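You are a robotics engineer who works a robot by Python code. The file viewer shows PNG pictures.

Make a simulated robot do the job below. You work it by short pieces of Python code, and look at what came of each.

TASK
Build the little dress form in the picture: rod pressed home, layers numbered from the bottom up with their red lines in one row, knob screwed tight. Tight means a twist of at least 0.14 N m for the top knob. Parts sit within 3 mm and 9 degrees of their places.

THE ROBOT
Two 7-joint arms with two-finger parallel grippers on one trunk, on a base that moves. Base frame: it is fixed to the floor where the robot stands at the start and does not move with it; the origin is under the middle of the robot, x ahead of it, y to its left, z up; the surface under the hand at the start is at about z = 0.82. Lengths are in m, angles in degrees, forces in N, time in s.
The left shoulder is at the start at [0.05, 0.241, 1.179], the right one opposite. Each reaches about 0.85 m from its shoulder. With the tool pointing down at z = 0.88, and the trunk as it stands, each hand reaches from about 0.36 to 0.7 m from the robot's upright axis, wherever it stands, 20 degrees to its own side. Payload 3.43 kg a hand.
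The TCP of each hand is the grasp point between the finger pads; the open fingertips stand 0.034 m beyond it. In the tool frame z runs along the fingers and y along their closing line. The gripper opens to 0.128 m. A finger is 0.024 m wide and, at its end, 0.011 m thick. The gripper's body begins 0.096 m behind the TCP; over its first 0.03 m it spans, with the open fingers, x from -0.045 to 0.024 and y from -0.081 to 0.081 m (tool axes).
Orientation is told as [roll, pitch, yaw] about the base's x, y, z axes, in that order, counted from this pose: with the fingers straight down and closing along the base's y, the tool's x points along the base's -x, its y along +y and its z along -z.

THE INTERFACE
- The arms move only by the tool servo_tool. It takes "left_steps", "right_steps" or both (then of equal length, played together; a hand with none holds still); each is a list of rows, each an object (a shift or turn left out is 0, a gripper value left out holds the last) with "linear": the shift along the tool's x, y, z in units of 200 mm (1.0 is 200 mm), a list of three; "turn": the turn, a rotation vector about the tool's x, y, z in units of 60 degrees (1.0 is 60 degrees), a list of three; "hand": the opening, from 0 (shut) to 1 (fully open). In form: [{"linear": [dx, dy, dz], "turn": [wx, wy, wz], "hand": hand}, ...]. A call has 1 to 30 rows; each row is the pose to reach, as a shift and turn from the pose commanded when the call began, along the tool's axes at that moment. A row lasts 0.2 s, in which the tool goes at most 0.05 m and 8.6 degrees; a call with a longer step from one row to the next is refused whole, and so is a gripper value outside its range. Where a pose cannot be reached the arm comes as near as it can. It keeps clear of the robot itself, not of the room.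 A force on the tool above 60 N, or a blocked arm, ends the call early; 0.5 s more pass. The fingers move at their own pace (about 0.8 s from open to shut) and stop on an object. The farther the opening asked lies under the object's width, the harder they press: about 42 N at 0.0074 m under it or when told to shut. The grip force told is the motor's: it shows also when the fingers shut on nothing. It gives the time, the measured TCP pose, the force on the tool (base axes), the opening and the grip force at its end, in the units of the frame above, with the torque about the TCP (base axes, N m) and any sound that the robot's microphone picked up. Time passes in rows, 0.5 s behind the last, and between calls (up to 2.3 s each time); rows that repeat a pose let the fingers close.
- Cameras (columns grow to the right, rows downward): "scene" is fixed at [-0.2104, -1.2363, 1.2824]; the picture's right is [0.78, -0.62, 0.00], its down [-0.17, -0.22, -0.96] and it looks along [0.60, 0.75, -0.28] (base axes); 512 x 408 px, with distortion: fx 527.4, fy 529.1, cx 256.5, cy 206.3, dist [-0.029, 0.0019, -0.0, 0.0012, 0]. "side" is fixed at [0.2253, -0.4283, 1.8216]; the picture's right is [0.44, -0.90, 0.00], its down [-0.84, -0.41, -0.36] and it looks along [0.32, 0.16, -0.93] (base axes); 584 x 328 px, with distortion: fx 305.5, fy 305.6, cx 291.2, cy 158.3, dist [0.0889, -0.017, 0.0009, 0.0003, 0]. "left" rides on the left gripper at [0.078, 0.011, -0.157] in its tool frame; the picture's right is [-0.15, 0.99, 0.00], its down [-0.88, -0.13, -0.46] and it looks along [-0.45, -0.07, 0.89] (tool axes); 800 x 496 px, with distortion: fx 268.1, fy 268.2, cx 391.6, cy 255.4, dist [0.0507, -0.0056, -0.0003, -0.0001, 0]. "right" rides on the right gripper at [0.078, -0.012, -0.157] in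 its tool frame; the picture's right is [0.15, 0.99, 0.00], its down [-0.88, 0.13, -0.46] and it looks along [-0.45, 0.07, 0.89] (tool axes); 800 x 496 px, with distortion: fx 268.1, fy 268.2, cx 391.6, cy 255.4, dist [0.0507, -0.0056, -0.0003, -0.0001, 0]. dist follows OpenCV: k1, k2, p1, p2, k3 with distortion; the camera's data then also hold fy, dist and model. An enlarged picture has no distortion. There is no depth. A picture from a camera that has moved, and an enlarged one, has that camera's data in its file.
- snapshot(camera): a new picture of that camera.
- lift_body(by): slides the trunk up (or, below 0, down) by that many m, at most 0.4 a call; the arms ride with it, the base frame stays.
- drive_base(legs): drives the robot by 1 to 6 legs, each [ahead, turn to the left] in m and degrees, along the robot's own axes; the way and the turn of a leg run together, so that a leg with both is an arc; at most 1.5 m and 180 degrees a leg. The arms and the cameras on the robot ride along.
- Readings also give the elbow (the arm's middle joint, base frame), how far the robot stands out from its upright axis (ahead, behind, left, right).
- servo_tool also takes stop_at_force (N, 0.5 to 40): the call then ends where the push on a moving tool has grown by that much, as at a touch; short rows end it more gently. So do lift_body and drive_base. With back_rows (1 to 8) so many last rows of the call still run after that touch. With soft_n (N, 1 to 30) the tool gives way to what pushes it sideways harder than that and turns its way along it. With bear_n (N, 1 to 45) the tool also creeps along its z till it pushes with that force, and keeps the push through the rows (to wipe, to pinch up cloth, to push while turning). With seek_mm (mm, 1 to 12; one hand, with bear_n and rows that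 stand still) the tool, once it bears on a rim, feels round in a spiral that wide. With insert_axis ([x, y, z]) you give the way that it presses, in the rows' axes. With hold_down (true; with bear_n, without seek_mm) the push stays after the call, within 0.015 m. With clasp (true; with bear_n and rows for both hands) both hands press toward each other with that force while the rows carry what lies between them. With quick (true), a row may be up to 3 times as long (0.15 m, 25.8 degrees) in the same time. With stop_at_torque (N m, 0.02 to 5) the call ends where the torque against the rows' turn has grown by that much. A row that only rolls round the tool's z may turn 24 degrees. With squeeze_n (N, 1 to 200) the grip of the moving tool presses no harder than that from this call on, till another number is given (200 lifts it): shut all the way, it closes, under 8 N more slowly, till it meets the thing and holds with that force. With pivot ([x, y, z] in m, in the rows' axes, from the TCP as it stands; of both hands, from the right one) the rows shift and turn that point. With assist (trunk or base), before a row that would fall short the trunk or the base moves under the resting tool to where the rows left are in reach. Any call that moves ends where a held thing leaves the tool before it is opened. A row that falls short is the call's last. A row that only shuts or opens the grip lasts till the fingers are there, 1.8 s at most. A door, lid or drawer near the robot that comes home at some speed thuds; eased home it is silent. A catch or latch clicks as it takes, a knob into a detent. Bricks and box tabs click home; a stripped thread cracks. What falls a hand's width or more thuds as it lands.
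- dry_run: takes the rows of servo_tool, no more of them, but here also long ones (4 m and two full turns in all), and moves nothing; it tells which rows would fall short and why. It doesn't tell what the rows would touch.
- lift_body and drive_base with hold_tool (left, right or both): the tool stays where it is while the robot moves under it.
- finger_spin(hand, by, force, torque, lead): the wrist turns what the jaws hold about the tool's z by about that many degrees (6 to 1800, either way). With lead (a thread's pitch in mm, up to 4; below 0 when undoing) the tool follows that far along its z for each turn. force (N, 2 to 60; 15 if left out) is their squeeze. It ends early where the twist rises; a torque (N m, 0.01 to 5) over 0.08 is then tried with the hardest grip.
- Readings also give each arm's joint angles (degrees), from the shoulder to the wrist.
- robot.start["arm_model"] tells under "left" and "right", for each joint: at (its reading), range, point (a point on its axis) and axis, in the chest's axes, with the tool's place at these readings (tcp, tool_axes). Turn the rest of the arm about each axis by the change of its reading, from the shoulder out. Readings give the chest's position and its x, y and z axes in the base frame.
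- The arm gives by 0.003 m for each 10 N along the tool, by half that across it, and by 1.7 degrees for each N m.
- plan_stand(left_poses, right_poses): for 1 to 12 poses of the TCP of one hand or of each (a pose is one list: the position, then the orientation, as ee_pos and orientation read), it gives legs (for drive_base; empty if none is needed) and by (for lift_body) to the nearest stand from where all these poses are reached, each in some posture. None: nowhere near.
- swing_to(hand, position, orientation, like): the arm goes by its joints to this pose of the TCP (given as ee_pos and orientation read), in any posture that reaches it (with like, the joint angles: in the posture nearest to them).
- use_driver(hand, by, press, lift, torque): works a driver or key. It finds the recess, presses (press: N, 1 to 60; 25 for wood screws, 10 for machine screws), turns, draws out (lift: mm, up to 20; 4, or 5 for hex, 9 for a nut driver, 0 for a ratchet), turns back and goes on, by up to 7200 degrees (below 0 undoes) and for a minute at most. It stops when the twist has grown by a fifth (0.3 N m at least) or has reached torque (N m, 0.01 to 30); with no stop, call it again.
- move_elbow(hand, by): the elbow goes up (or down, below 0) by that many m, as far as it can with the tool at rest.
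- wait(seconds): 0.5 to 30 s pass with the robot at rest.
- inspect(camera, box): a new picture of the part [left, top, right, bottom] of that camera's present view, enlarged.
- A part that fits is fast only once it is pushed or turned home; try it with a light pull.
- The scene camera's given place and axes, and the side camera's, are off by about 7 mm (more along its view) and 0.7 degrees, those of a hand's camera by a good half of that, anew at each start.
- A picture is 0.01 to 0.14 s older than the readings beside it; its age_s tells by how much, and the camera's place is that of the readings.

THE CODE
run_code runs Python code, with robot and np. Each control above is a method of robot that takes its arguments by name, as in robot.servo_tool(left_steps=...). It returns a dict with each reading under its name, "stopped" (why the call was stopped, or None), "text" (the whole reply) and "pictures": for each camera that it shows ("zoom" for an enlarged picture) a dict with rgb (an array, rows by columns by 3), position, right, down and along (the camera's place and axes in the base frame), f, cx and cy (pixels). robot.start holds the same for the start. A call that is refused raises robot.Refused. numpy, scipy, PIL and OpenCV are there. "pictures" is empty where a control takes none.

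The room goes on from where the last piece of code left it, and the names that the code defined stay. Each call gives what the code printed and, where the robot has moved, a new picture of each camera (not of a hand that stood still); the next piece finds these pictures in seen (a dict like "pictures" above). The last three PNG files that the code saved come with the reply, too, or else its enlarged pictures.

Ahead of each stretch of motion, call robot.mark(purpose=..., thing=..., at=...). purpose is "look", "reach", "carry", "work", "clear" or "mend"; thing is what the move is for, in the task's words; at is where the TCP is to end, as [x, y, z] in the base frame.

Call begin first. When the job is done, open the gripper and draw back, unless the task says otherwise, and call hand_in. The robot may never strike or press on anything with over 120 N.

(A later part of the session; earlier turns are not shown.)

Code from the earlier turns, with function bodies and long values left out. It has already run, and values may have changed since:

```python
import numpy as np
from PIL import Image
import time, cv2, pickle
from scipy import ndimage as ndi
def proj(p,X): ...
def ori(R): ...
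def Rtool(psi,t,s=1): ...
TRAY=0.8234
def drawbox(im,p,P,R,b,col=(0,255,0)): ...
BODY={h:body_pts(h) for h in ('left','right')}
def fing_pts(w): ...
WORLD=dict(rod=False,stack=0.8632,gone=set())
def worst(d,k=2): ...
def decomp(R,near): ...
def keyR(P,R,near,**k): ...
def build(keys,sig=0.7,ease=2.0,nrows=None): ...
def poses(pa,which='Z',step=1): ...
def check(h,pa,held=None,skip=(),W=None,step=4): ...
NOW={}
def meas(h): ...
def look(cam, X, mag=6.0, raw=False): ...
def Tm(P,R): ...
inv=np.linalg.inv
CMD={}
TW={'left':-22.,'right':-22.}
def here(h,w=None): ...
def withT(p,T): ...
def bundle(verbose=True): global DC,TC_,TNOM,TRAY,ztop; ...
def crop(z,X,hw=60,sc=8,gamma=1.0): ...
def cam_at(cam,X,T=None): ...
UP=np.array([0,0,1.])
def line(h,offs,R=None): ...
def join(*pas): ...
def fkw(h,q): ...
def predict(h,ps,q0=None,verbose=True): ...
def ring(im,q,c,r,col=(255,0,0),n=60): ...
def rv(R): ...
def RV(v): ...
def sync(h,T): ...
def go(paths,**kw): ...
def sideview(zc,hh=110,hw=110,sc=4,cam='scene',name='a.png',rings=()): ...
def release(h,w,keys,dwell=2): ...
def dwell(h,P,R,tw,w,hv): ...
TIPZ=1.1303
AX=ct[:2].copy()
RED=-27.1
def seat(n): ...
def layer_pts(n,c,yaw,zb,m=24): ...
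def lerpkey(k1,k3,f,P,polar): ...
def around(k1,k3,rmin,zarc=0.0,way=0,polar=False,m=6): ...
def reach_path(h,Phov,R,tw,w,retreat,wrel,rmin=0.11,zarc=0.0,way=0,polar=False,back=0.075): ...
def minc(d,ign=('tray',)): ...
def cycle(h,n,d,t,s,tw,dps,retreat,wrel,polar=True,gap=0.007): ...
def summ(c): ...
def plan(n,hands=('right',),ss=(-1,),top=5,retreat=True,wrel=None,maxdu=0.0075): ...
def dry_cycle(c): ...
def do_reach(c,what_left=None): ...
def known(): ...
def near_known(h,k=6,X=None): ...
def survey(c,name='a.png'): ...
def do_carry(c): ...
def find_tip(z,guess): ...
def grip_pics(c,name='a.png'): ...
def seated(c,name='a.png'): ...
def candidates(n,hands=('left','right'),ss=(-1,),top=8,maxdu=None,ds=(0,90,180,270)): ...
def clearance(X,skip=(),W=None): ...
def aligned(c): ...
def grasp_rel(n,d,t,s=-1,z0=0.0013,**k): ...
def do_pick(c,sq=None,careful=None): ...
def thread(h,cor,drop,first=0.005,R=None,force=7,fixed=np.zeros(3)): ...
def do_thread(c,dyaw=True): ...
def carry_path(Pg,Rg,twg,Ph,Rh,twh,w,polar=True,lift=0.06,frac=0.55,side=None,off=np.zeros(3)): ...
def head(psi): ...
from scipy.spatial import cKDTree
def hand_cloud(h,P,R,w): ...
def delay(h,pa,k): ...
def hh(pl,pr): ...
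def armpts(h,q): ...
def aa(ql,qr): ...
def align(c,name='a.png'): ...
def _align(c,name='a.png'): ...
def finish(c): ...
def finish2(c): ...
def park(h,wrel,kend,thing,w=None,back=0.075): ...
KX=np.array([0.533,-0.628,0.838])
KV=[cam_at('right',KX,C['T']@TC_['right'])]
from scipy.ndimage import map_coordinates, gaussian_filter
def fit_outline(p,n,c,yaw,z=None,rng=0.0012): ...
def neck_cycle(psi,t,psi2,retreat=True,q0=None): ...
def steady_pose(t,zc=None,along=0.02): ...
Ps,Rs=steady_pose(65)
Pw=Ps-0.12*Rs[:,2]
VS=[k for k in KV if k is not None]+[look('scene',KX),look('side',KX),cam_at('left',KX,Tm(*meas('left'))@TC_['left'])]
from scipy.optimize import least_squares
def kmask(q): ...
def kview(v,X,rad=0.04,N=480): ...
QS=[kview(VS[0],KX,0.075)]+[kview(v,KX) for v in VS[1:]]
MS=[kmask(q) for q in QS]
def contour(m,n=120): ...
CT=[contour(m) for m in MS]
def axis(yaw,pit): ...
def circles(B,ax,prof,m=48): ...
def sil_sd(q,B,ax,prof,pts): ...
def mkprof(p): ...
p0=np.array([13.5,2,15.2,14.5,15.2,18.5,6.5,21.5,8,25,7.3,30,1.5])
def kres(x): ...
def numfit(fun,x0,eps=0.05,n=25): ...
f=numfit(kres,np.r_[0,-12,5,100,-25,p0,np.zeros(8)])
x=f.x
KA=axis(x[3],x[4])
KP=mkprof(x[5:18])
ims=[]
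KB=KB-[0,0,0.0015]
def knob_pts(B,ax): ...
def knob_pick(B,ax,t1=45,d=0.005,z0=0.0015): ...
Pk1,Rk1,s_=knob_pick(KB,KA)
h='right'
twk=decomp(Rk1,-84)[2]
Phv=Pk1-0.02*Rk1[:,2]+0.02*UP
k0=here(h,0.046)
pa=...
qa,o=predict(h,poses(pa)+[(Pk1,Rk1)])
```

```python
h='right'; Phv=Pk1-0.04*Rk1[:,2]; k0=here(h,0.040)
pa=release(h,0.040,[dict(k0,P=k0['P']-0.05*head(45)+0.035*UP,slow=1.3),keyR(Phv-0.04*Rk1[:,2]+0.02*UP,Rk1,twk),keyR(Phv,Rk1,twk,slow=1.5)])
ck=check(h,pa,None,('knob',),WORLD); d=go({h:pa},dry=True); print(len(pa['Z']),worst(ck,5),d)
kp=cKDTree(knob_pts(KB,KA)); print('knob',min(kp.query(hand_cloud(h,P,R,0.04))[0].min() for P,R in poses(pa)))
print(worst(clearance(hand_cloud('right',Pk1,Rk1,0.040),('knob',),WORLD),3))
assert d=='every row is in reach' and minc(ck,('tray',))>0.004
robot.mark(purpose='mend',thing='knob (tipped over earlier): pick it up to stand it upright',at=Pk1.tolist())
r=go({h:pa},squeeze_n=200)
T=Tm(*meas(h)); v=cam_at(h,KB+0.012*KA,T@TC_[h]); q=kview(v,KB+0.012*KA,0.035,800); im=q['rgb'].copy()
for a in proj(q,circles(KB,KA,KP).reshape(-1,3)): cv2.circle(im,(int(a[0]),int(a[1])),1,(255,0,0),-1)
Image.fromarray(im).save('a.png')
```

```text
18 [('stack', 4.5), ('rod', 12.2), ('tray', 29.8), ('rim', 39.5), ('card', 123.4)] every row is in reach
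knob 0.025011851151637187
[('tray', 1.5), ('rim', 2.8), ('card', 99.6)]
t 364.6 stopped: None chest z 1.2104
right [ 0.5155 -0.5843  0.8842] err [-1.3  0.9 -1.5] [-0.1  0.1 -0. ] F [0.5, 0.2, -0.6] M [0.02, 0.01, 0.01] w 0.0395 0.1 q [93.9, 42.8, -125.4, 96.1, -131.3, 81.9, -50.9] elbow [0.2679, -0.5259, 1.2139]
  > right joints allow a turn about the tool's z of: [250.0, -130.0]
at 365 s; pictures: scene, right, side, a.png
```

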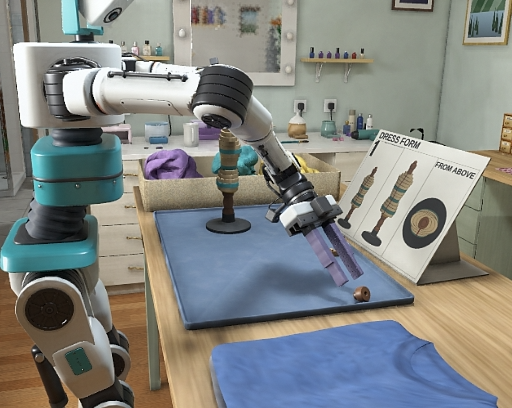

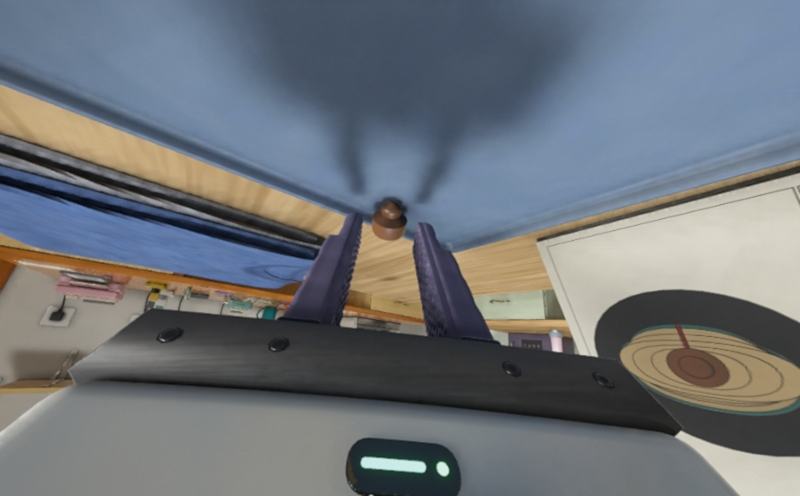

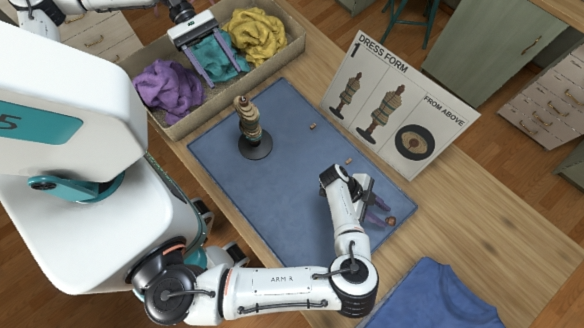

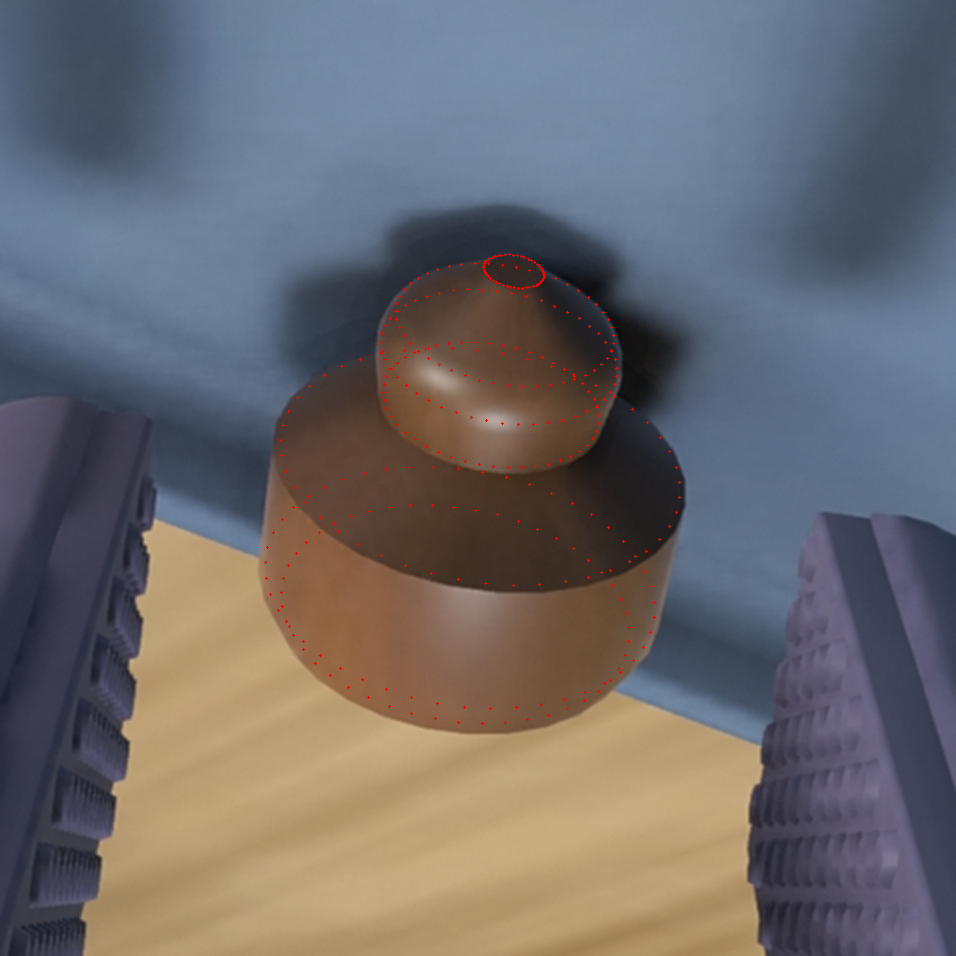

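```python
def finger_overlay(name='a.png',B=None,A=None,X=None,rad=0.05,cams=('scene','side','left'),h='right'):
    P,R=meas(h); w=NOW[h+'_width']; ims=[]
    for cam in cams:
        v=look(cam,X) if cam in ('scene','side') else cam_at(cam,X,Tm(*meas(cam))@TC_[cam])
        if v is None: continue
        q=kview(v,X,rad,640); im=(255*(q['rgb']/255.)**0.8).astype(np.uint8)
        for sy in (-1,1): drawbox(im,q,P,R,((-0.012,0.012),(sy*w/2,sy*(w/2+0.011)),(0.02,0.034)),(255,255,0))
        if B is not None:
            for a in proj(q,circles(B,A,KP).reshape(-1,3)): cv2.circle(im,(int(a[0]),int(a[1])),1,(255,0,0),-1)
        ims.append(np.array(Image.fromarray(im).resize((640,640),Image.LANCZOS)))
    Image.fromarray(np.hstack(ims)).save(name)
finger_overlay('a.png',KB,KA,KB+0.025*KA+0.02*UP)
```

```text
at 365 s; pictures: a.png
```

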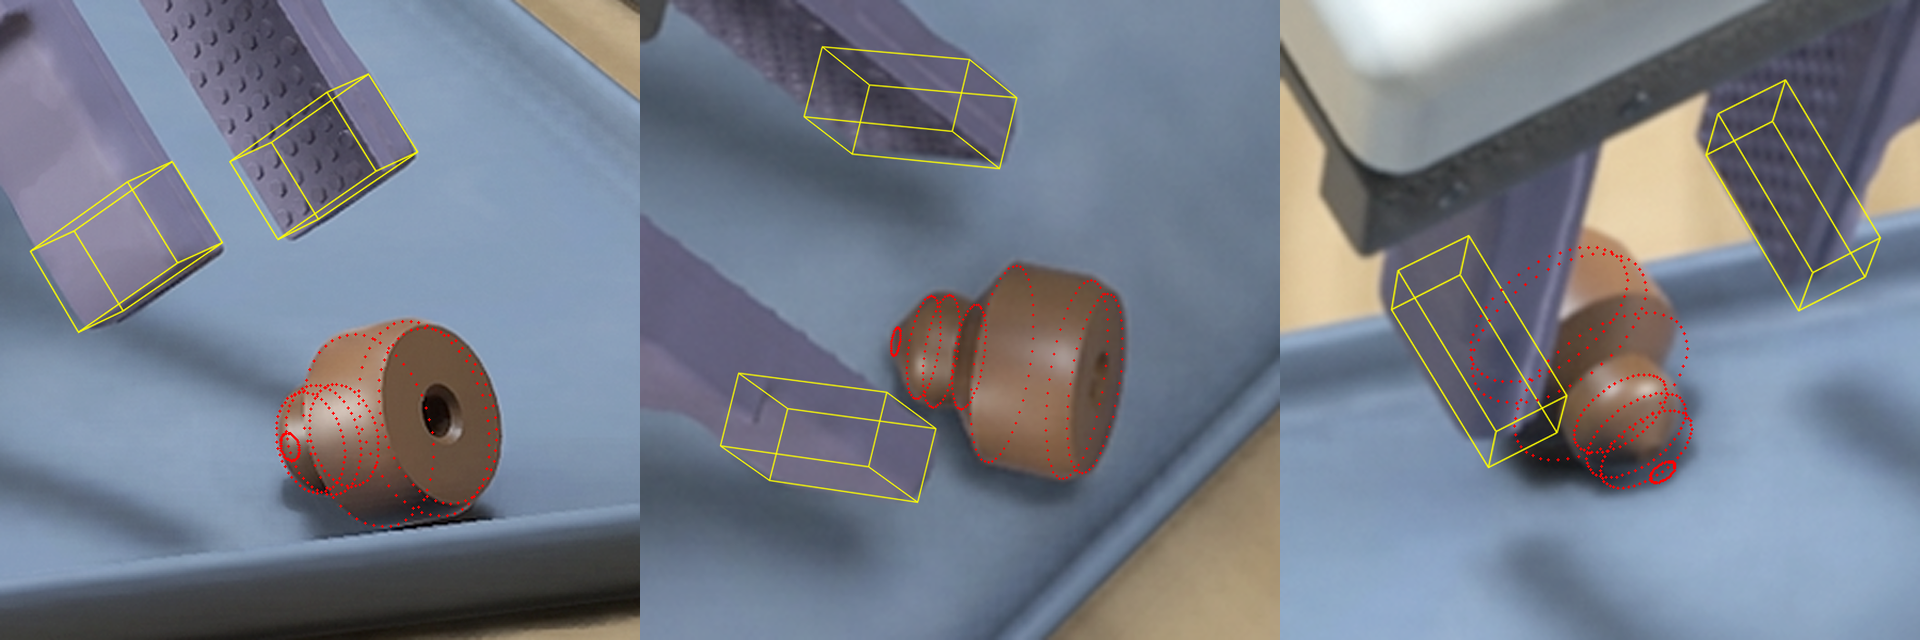

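```python
Pg=Pk1+np.array([0.0006,-0.0004,0.0006])
a=build([here(h),keyR(Pg-0.015*Rk1[:,2],Rk1,twk,slow=3),keyR(Pg,Rk1,twk,slow=5)],sig=0.3); a['hv']=[None]*len(a['Z'])
r=go({h:a},stop_at_force=3)
if not r['stopped']:
    r=go({h:dwell(h,Pg,Rk1,twk,0.029,[0,0,0])},squeeze_n=14); print(r.get('right_mean force'))
finger_overlay('a.png',KB,KA,KB+0.012*KA,0.04,cams=('scene','side','right'))
```

```text
t 366.7 stopped: None chest z 1.2104
right [ 0.521  -0.6154  0.8582] err [ 0.5 -1.6  0.2] [-0.   0.1  0. ] F [0.0, -0.1, -0.6] M [0.0, 0.01, -0.01] w 0.0395 0.0 q [90.5, 42.6, -126.1, 89.1, -133.0, 76.1, -53.0] elbow [0.2714, -0.5287, 1.2016]
  > right joints allow a turn about the tool's z of: [250.0, -120.0]
t 368.6 stopped: None chest z 1.2104
right [ 0.521  -0.6155  0.8582] err [ 0.5 -1.7  0.2] [-0.   0.1  0. ] F [0.8, 0.5, -0.1] M [-0.01, 0.02, 0.0] w 0.0289 12.1 q [90.5, 42.6, -126.1, 89.0, -133.0, 76.0, -53.0] elbow [0.2715, -0.5273, 1.1988]
  > right joints allow a turn about the tool's z of: [250.0, -120.0]
[-0.08, 0.05, 0.14]
at 369 s; pictures: scene, right, side, a.png
```

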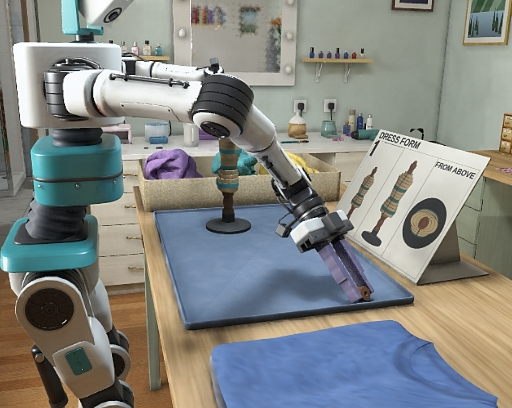

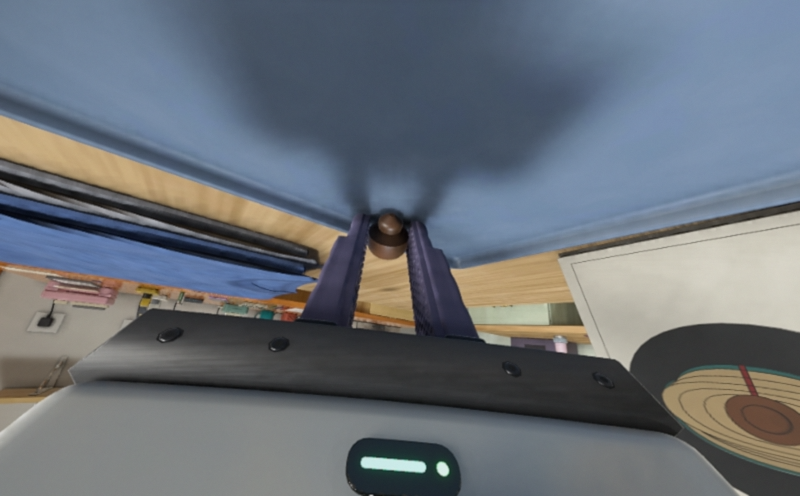

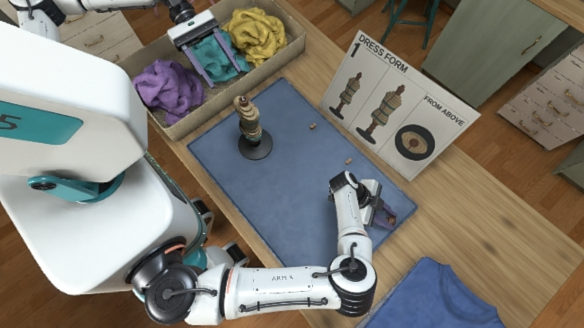

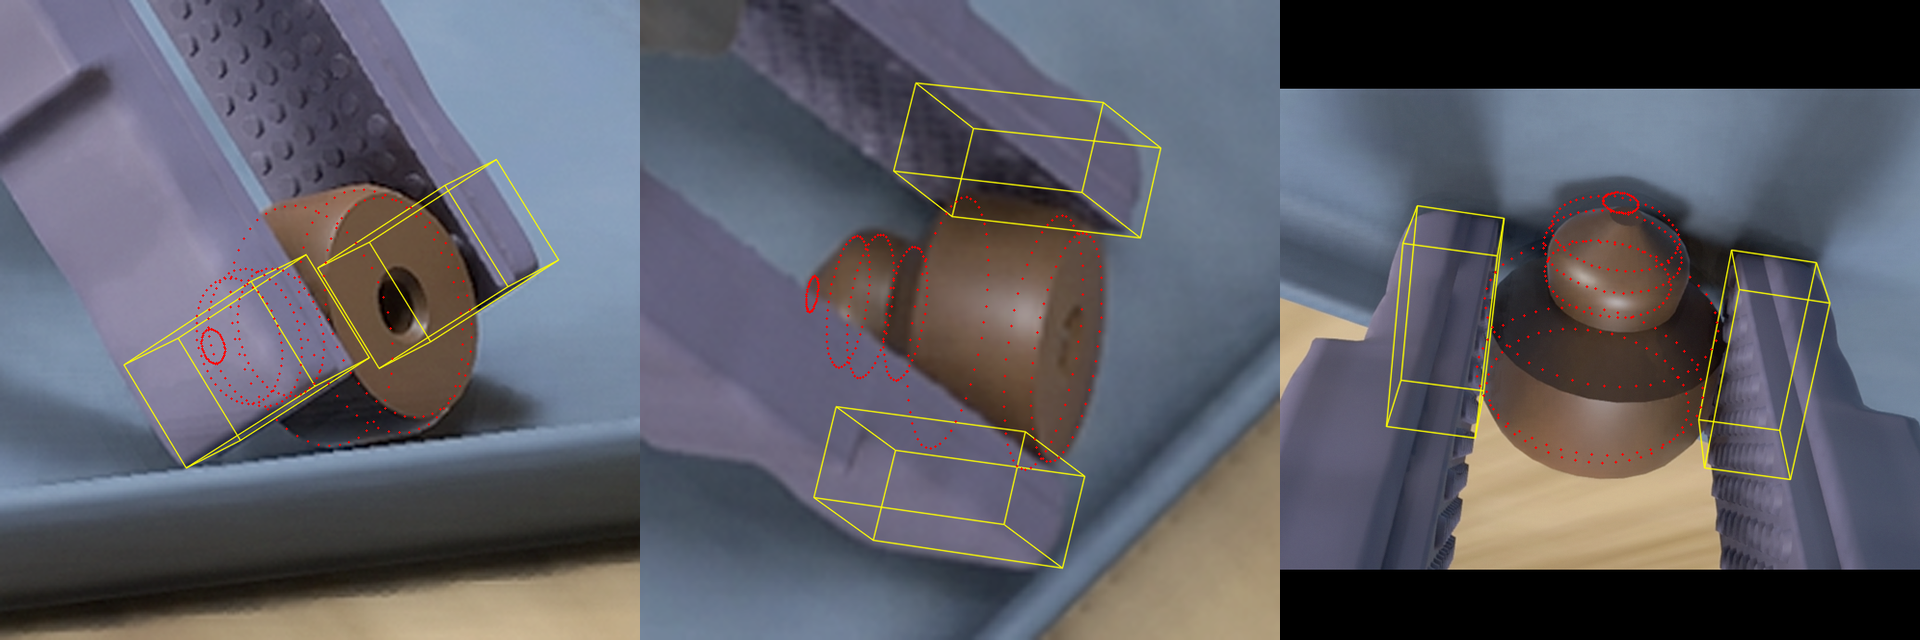

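```python
Pt=Pg+[0.0003,-0.0004,0]; Bt=Rk1.T@(KB-Pt); At=Rk1.T@KA; Bt[1]=0; print(Bt,At)
KP2=KP.copy(); KP2[0]=(0,0.0133); KP2[1]=(0.0016,0.0149); KP2[2,1]=0.0149; KP=KP2
kh=circles(Bt,At,KP,24).reshape(-1,3)
for t2 in (55,58,60,62,65,68):
    R2=Rtool(90,t2,-1); zk=(kh@R2.T)[:,2].min(); zf=(fing_pts(0.029)@R2.T)[:,2].min(); zb=(BODY[h]@R2.T)[:,2].min()
    print(t2,'lean',round(np.degrees(np.arccos((R2@At)[2])),1),'finger above knob low',round((zf-zk)*1000,1),'body',round((zb-zk)*1000))
```

```text
[-0.00964956  0.          0.03097854] [ 9.62931820e-01 -9.01106155e-17 -2.69744897e-01]
55 lean 19.4 finger above knob low 0.7 body 48
58 lean 16.4 finger above knob low 0.1 body 41
60 lean 14.4 finger above knob low -0.3 body 36
62 lean 12.4 finger above knob low -0.7 body 31
65 lean 9.4 finger above knob low -1.3 body 24
68 lean 6.4 finger above knob low -1.8 body 16
at 369 s; pictures: none, as the robot has not moved
```

```python
R2=Rtool(88,60,-1); tw2=88-180; zlow=min((kh@R2.T)[:,2].min(),(fing_pts(0.029)@R2.T)[:,2].min())
P2=np.r_[0.49,-0.375,TRAY-zlow]
b=build([here(h),keyR(Pg-0.02*Rk1[:,2]+0.035*UP,Rk1,twk,slow=1.6),keyR(P2+0.045*UP,R2,tw2),keyR(P2+0.008*UP,R2,tw2,slow=2.5)],sig=0.6); b['hv']=[None]*len(b['Z'])
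cb=check(h,b,kh,('knob',),WORLD,4); d=go({h:b},dry=True); qb,o=predict(h,poses(b)); print(len(b['Z']),worst(cb,5),d,fkw(h,qb[-1])[2][[3,5]].round(2))
print('min z of hand along way',[round((hand_cloud(h,P,R,0.029)[:,2].min()-TRAY)*1000) for P,R in poses(b)])
assert d=='every row is in reach' and minc(cb,('tray','rim','held-rim'))>0.01
robot.mark(purpose='mend',thing='knob: stand it upright on the tray',at=P2.tolist())
r=go({h:b})
P,R=meas(h); finger_overlay('a.png',P+R@Bt,R@At,P+R@(Bt+0.012*At),0.04,cams=('scene','left','right'))
```

```text
{'margin': 21, 'joint': np.int64(3), 'row': np.int64(0), 'arm_rod': np.float64(0.331), 'elbow_z': np.float64(1.12), 'sw': 104, 'q': [67, 50, -97, 65, -32, 78, -117], 'step': 8}
19 [('tray', 2.1), ('held-rim', 7.4), ('rim', 9.8), ('cradle0', 79.1), ('held-cradle0', 94.1)] every row is in reach [[ 0.22 -0.54  1.12]
 [ 0.48 -0.58  0.98]]
min z of hand along way [9, 29, 47, 47, 45, 44, 43, 43, 42, 40, 39, 39, 39, 41, 42, 41, 25, 12, 8]
t 372.8 stopped: None chest z 1.2138
right [ 0.4884 -0.3749  0.86  ] err [-1.6  0.1  1.2] [-0.1  0.2 -0.1] F [-0.2, -0.1, -0.7] M [-0.05, 0.0, 0.01] w 0.0289 10.9 q [64.9, 49.7, -94.1, 64.8, -33.7, 79.0, -115.8] elbow [0.2189, -0.532, 1.1216]
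  > right joints allow a turn about the tool's z of: [310.0, -60.0]
at 373 s; pictures: scene, right, side, a.png
```

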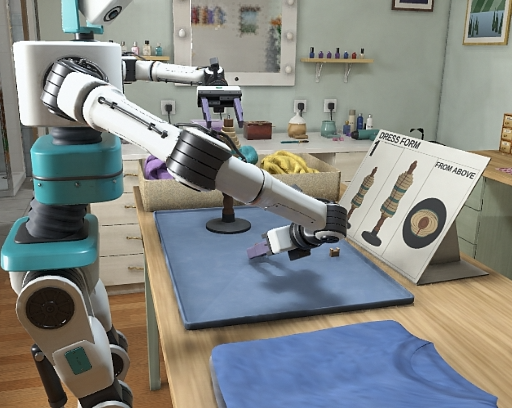

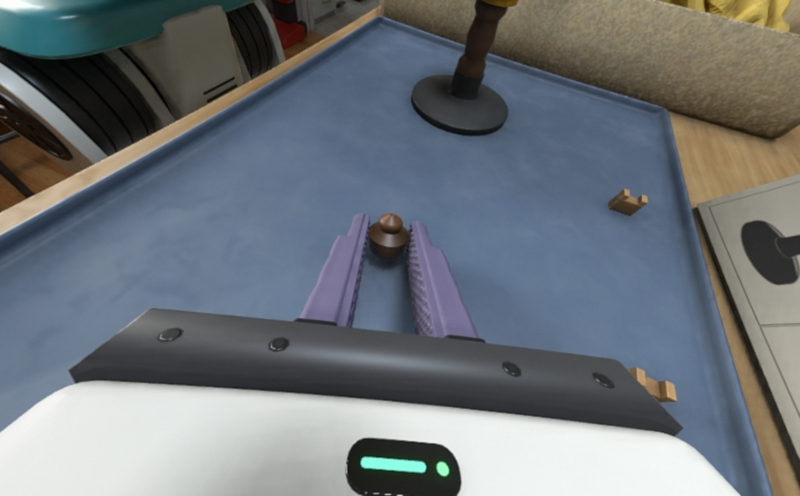

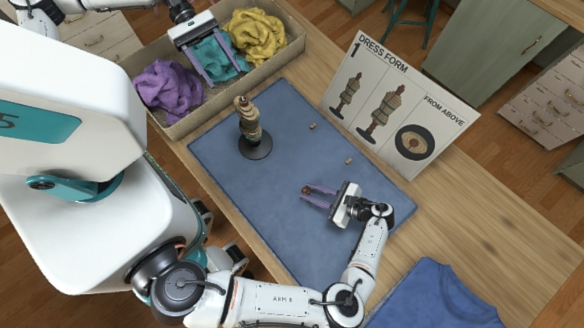

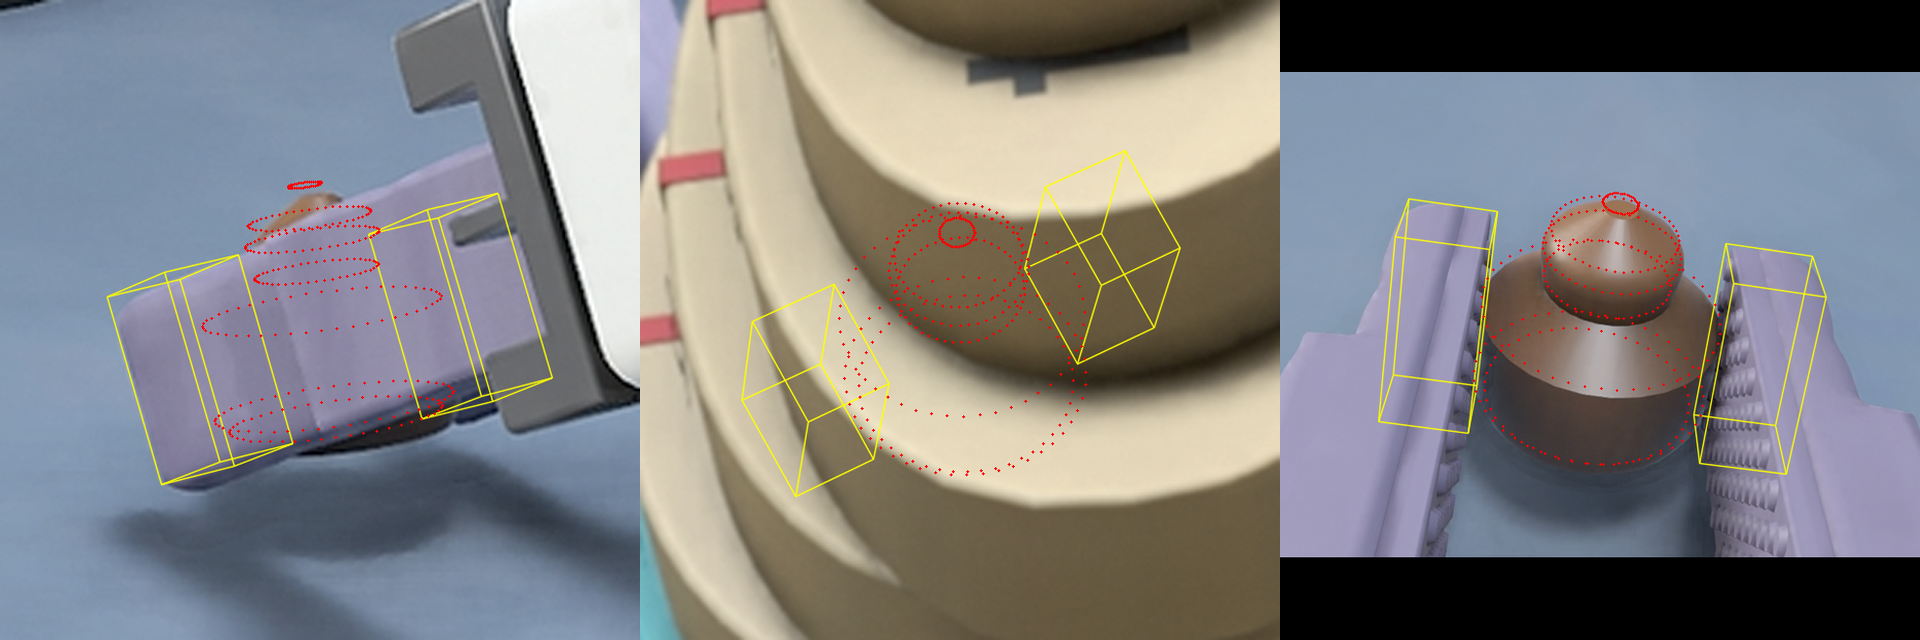

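```python
r=go({h:line(h,[-d*UP for d in (0.003,0.0055,0.007,0.008,0.009,0.0097)])},stop_at_force=2)
P,R=meas(h); finger_overlay('a.png',P+R@Bt,R@At,P+R@(Bt+0.012*At),0.04,cams=('scene','right'))
```

```text
t 374.4 stopped: stopped in row 5 (right hand): the force on the tool changed by as much as was asked; the commanded pose now lies on the row's line, as far along as the tool got chest z 1.2138
right [ 0.4878 -0.3753  0.8527] err [0. 0. 0.] [0. 0. 0.] F [0.0, -0.2, 1.6] M [0.04, -0.01, 0.01] w 0.0289 11.6 q [64.1, 49.0, -94.0, 63.6, -33.8, 79.0, -116.6] elbow [0.2249, -0.533, 1.1187]
  > right joints allow a turn about the tool's z of: [310.0, -60.0]
  > stopped in row 5 (right hand): the force on the tool changed by as much as was asked; the commanded pose now lies on the row's line, as far along as the tool got
at 374 s; pictures: scene, right, side, a.png
```

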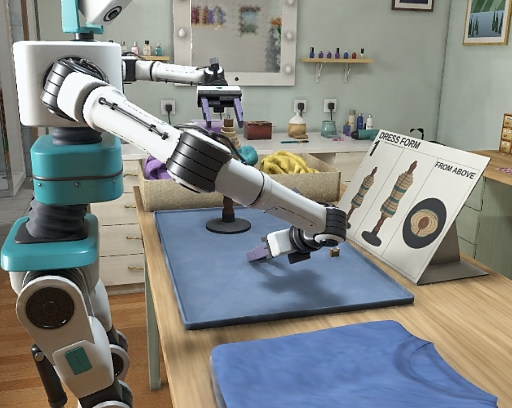

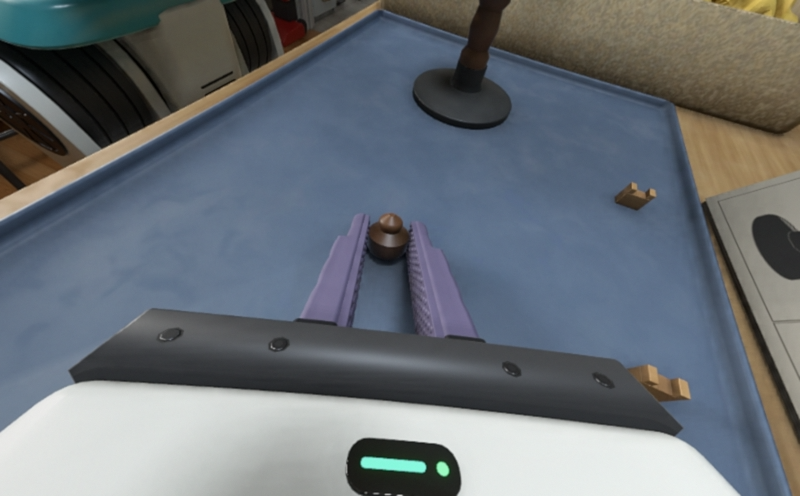

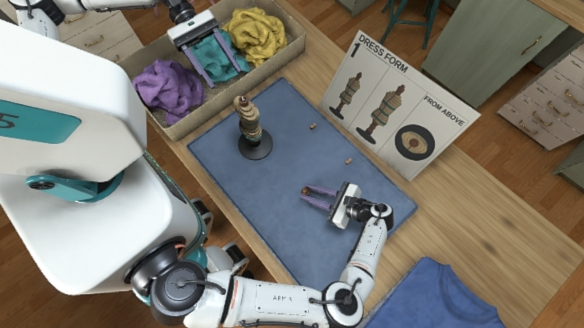

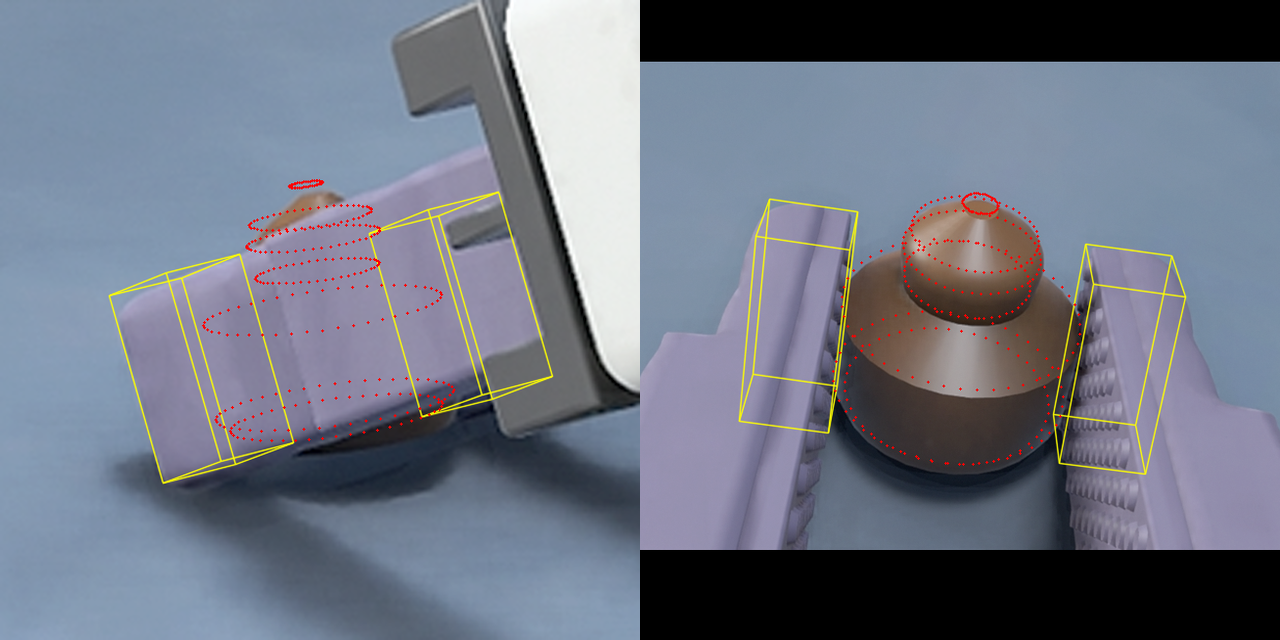

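```python
P,R=CMD[h]; KU=np.r_[(P+R@Bt)[:2]-0.001*head(88)[:2],TRAY]; print(KU)
R3=Rtool(88,0.0,-1); P3=KU+(0.034+0.016)*UP
a=line(h,[0.0005*UP,0.001*UP,0.001*UP]); a['hv']=[0.046/0.128,None,None]; a['Y']=a['Y'][-1:].copy(); a['Y'][:,6]=0.046
k0=dict(here(h,0.046)); k0['P']=k0['P']+0.001*UP
Rm=Rtool(88,30,-1); c_=build([k0,keyR(KU+0.018*UP-0.034*Rm[:,2],Rm,tw2),keyR(P3,R3,tw2,slow=1.2)],sig=0.6); c_['hv']=[None]*len(c_['Z']); pa=join(a,c_)
print(len(pa['Z']),[round((hand_cloud(h,P,R,0.046)[:,2].min()-TRAY)*1000,1) for P,R in poses(pa)]); qs,o=predict(h,poses(pa)); d=go({h:pa},dry=True); print(d,np.round(pa['Z'][-1],3))
assert d=='every row is in reach'
robot.mark(purpose='mend',thing='knob: let it stand and take it from above',at=(KU+0.037*UP).tolist())
r=go({h:pa},squeeze_n=200)
finger_overlay('a.png',KU,UP,KU+0.015*UP,0.04,cams=('scene','right'))
```

```text
[ 0.48853301 -0.35430937  0.82341261]
14 [np.float64(2.4), np.float64(2.9), np.float64(2.9), np.float64(3.2), np.float64(4.4), np.float64(6.3), np.float64(8.7), np.float64(11.0), np.float64(11.9), np.float64(12.4), np.float64(13.2), np.float64(14.4), np.float64(15.6), np.float64(16.0)]
{'margin': 31, 'joint': np.int64(3), 'row': np.int64(13), 'arm_rod': np.float64(0.253), 'elbow_z': np.float64(1.12), 'sw': 107, 'q': [95, 43, -116, 108, -94, 68, -45], 'step': 9}
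every row is in reach [ 4.89e-01 -3.54e-01  8.73e-01  0.00e+00  0.00e+00 -9.20e+01  4.60e-02]
t 377.9 stopped: None chest z 1.2094
right [ 0.4905 -0.3527  0.8731] err [ 2.   1.6 -0.3] [-0.1 -0.1 -0.2] F [-0.6, 0.1, -0.1] M [0.01, 0.01, 0.0] w 0.0462 0.1 q [95.2, 42.6, -115.4, 107.8, -93.2, 68.1, -45.2] elbow [0.2747, -0.5267, 1.222]
  > right joints allow a turn about the tool's z of: [220.0, -120.0]
at 378 s; pictures: scene, right, side, a.png
```

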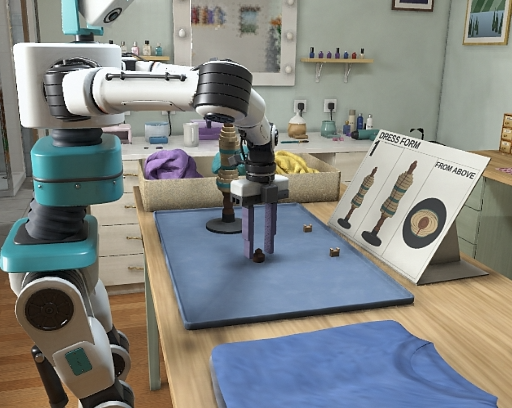

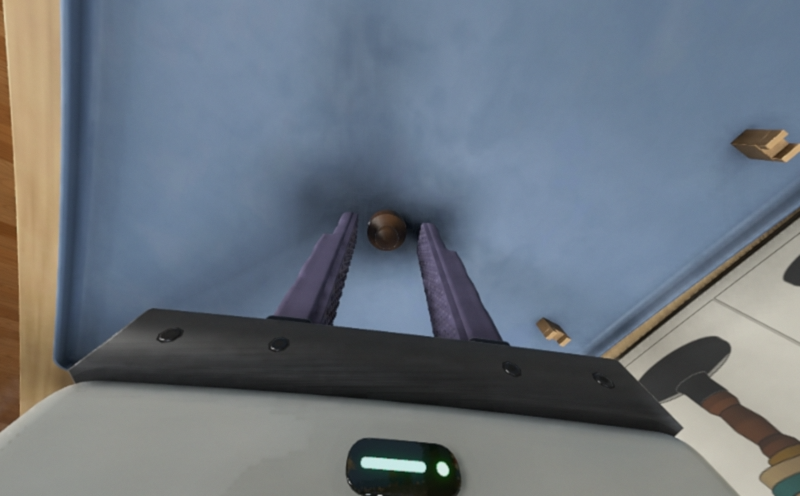

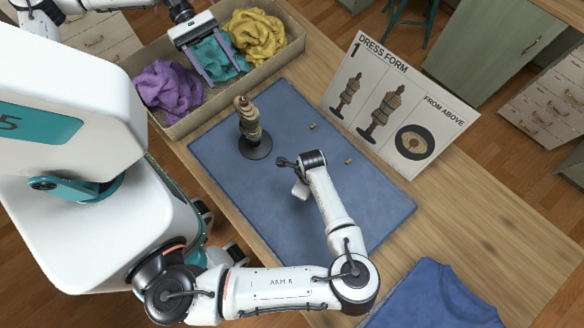

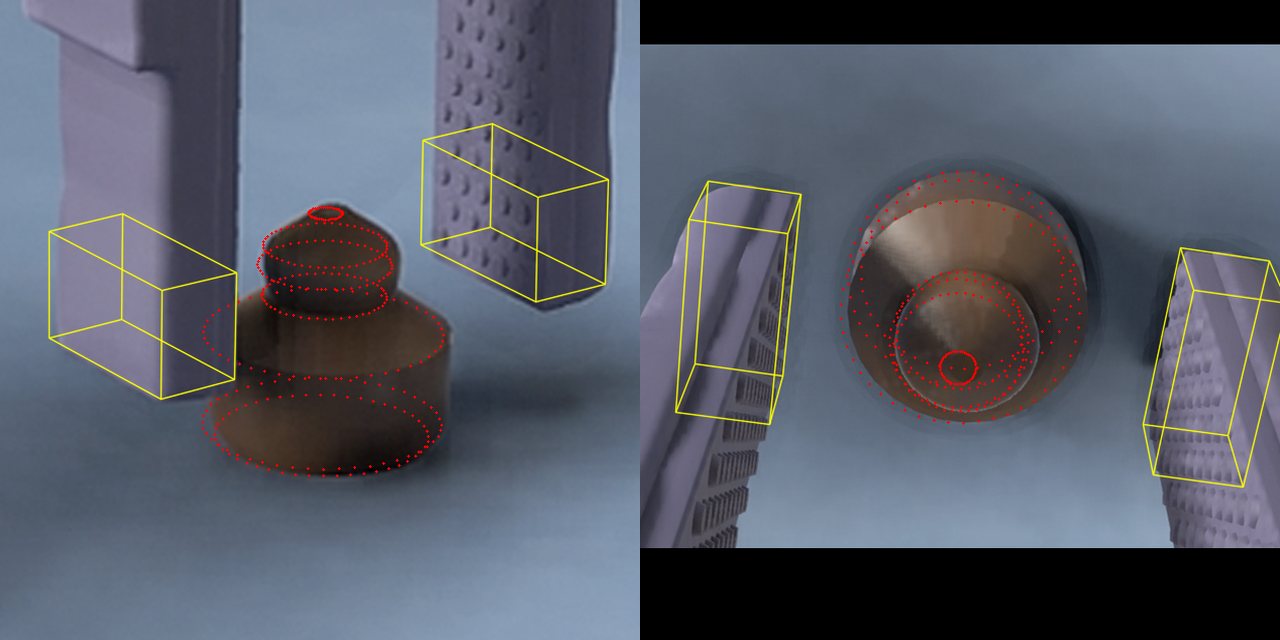

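```python
def fit_knob(v,B0,ax=UP,rad=0.022,show=None):
    q=kview(v,B0+0.014*ax,rad,500); m=kmask(q); c=contour(m,160); s=q['f']/np.linalg.norm(np.array(q['position'])-B0)*0.001
    u=np.cross(ax,[1.,0,0]); u/=np.linalg.norm(u); w=np.cross(ax,u)
    f=numfit(lambda x:(sil_sd(q,B0+(x[0]*u+x[1]*w)*0.001,ax,KP,c)/s-x[2])/0.15,np.zeros(3),0.03); B=B0+(f.x[0]*u+f.x[1]*w)*0.001
    if show:
        im=(255*(q['rgb']/255.)**0.7).astype(np.uint8)
        for a in c: cv2.circle(im,(int(a[0]),int(a[1])),1,(0,255,0),-1)
        for a in proj(q,circles(B,ax,KP).reshape(-1,3)): cv2.circle(im,(int(a[0]),int(a[1])),1,(255,0,0),-1)
        Image.fromarray(im).save(show)
    return B,f.x[2],np.median(np.abs(f.fun))*0.15
T=Tm(*meas(h)); B,gr,e_=fit_knob(cam_at(h,KU+0.014*UP,T@TC_[h]),KU); print((B-KU)*1000,gr,e_); assert np.linalg.norm(B-KU)<0.002
lag=T[:3,3]-CMD[h][0]; Pg=B+0.037*UP-0.3*lag*[1,1,0]
a=build([here(h),keyR(Pg,R3,tw2,slow=5)],sig=0); a['hv']=[None]*len(a['Z'])
r=go({h:join(a,dwell(h,Pg,R3,tw2,0.029,[None,0,0,0]))},squeeze_n=18); print(r.get('right_mean force'))
T=Tm(*meas(h)); B2,gr,e_=fit_knob(cam_at(h,B+0.014*UP,T@TC_[h]),B,show='b.png'); Kt=(inv(T)@np.r_[B2,1])[:3]; print('knob base in tool',Kt*1000,gr,e_)
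finger_overlay('a.png',B2,UP,B2+0.015*UP,0.04,cams=('scene','right'))
```

```text
[0.87543749 0.05190364 0.        ] 0.26825050186353677 0.11420249112098634
t 380.8 stopped: None chest z 1.2094
right [ 0.4894 -0.3534  0.8609] err [0.6 1.3 0.5] [ 0.   0.2 -0.2] F [0.2, 0.5, 0.4] M [0.0, 0.0, 0.03] w 0.0286 16.4 q [93.6, 42.2, -115.9, 107.0, -94.3, 67.0, -45.2] elbow [0.2744, -0.5269, 1.2165]
  > right joints allow a turn about the tool's z of: [220.0, -120.0]
[-0.07, 0.12, 0.03]
knob base in tool [-1.35466041  0.50628524 37.48585375] 1.9193348659526295 1.8803640620184585
at 381 s; pictures: scene, right, side, b.png, a.png
```

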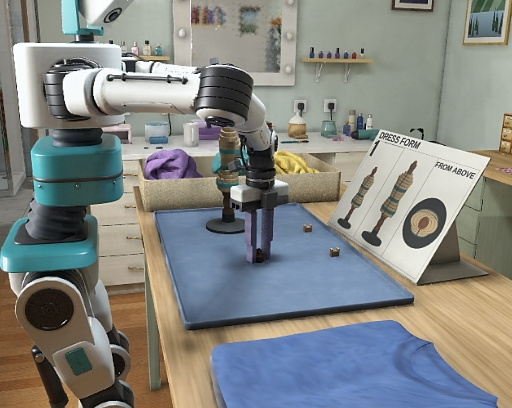

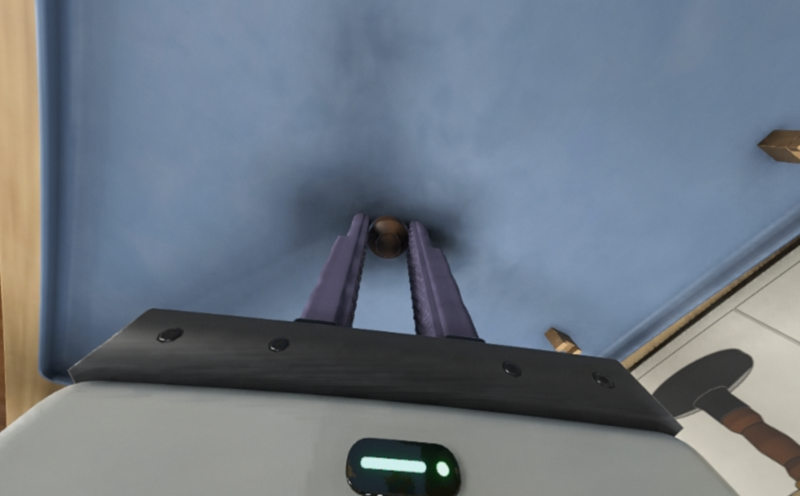

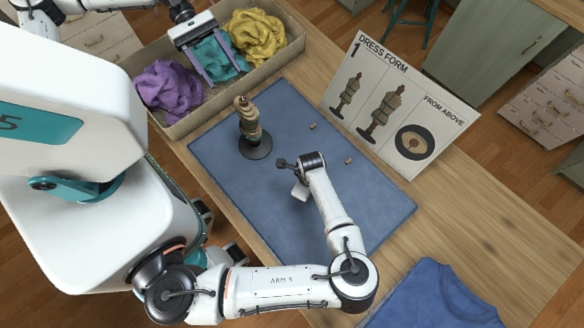

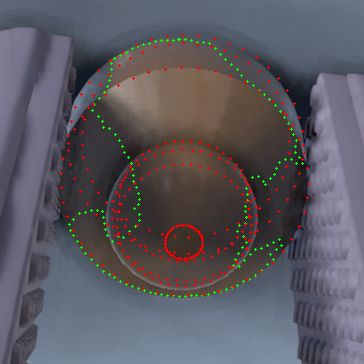

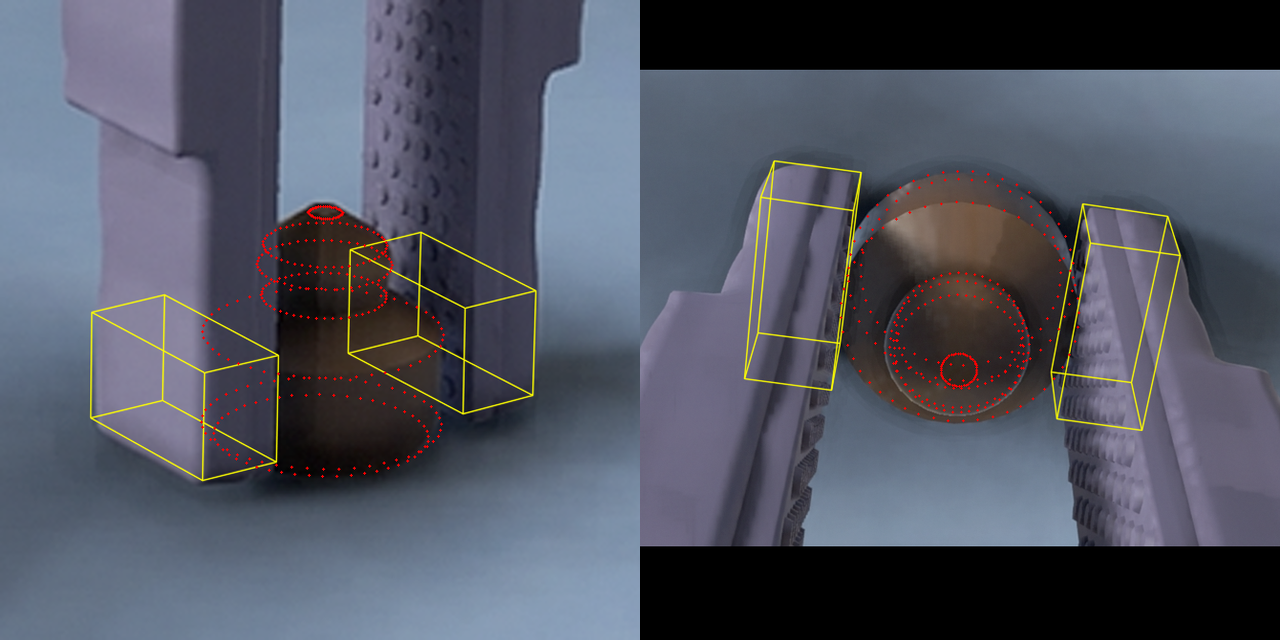

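```python
Kt=np.array([-0.0012,0,0.0373]); WORLD['gone']|={'knob'}; khv=circles(Kt,np.array([0,0,-1.]),KP,16).reshape(-1,3)
for ps in (153,175,200):
    Rh=Rtool(ps,0,-1); Ph=np.r_[AX,TIPZ+0.006]-Rh@Kt
    b=carry_path(CMD[h][0],CMD[h][1],TW[h],Ph,Rh,ps-180,0.029,False)
    qs,o=predict(h,poses(b)); print(len(b['Z']),worst(check(h,b,khv,('knob',),WORLD,6),4))
    sp=[(Ph,Rtool(ps-a,0,-1)) for a in range(10,260,10)]; q2,o=predict(h,sp,qs[-1]); 
    print('hands',hh([(Ps,Rs)],sp).min(),hh([(Ps,Rs)],poses(b)).min())
ql,o=predict('left',[(Pw+(Ps-Pw)*f,Rs) for f in (0.3,0.6,1)]); print(aa(ql[-1],qs[-1]),aa(ql[-1],q2[-1]))
Tl=Tm(*meas('left')); X=np.r_[AX,1.08]; v=withT(robot.inspect(camera='left',box=[290,110,490,310])['pictures']['zoom'],Tl@TC_['left']); im=v['rgb'].copy()
for n in (10,13,15):
    for a in proj(v,layer_pts(n,np.r_[AX,0],RED,seat(n),60)[60:]): cv2.circle(im,(int(a[0]),int(a[1])),1,(255,0,0),-1)
ring(im,v,np.r_[AX,TIPZ],0.002,(0,255,0),12)
for sy in (-1,1): drawbox(im,v,Ps,Rs,((-0.012,0.012),(sy*0.039,sy*0.05),(0.0,0.034)),(255,255,0))
Image.fromarray(im).resize((im.shape[1]*3//2,im.shape[0]*3//2),Image.LANCZOS).save('a.png'); print((Tl[:3,3]-CMD['left'][0])*1000)
```

```text
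{'margin': 15, 'joint': np.int64(6), 'row': np.int64(11), 'arm_rod': np.float64(0.238), 'elbow_z': np.float64(1.22), 'sw': 107, 'q': [118, 1, -89, 75, -63, 98, -99], 'step': 7}
15 [('tray', 3.0), ('held-rod', 7.6), ('rod', 11.2), ('held-stack', 39.1)]
{'margin': 13, 'joint': np.int64(2), 'row': np.int64(24), 'arm_rod': np.float64(0.276), 'elbow_z': np.float64(1.36), 'sw': 159, 'q': [147, -10, -130, 75, -20, 77, 127], 'step': 10}
hands 0.045 0.046
{'margin': 14, 'joint': np.int64(6), 'row': np.int64(13), 'arm_rod': np.float64(0.237), 'elbow_z': np.float64(1.22), 'sw': 105, 'q': [117, 1, -87, 75, -64, 99, -121], 'step': 7}
17 [('tray', 3.0), ('held-rod', 7.6), ('rod', 11.1), ('held-stack', 39.1)]
{'margin': 15, 'joint': np.int64(2), 'row': np.int64(24), 'arm_rod': np.float64(0.275), 'elbow_z': np.float64(1.36), 'sw': 156, 'q': [146, -8, -127, 75, -23, 78, 107], 'step': 10}
hands 0.045 0.046
{'margin': 13, 'joint': np.int64(6), 'row': np.int64(16), 'arm_rod': np.float64(0.238), 'elbow_z': np.float64(1.22), 'sw': 103, 'q': [116, 1, -86, 75, -66, 101, -145], 'step': 7}
20 [('tray', 3.0), ('held-rod', 7.6), ('rod', 11.0), ('held-stack', 39.1)]
{'margin': 15, 'joint': np.int64(6), 'row': np.int64(0), 'arm_rod': np.float64(0.274), 'elbow_z': np.float64(1.35), 'sw': 152, 'q': [144, -7, -124, 75, -26, 79, 85], 'step': 10}
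hands 0.046 0.055
{'margin': 36, 'joint': np.int64(4), 'row': np.int64(2), 'arm_rod': np.float64(0.233), 'elbow_z': np.float64(1.21), 'sw': 98, 'q': [92, 59, -103, 108, -26, 46, -81], 'step': 8}
0.29 0.29
[1.29127818 0.22254837 0.73344336]
at 381 s; pictures: a.png
```

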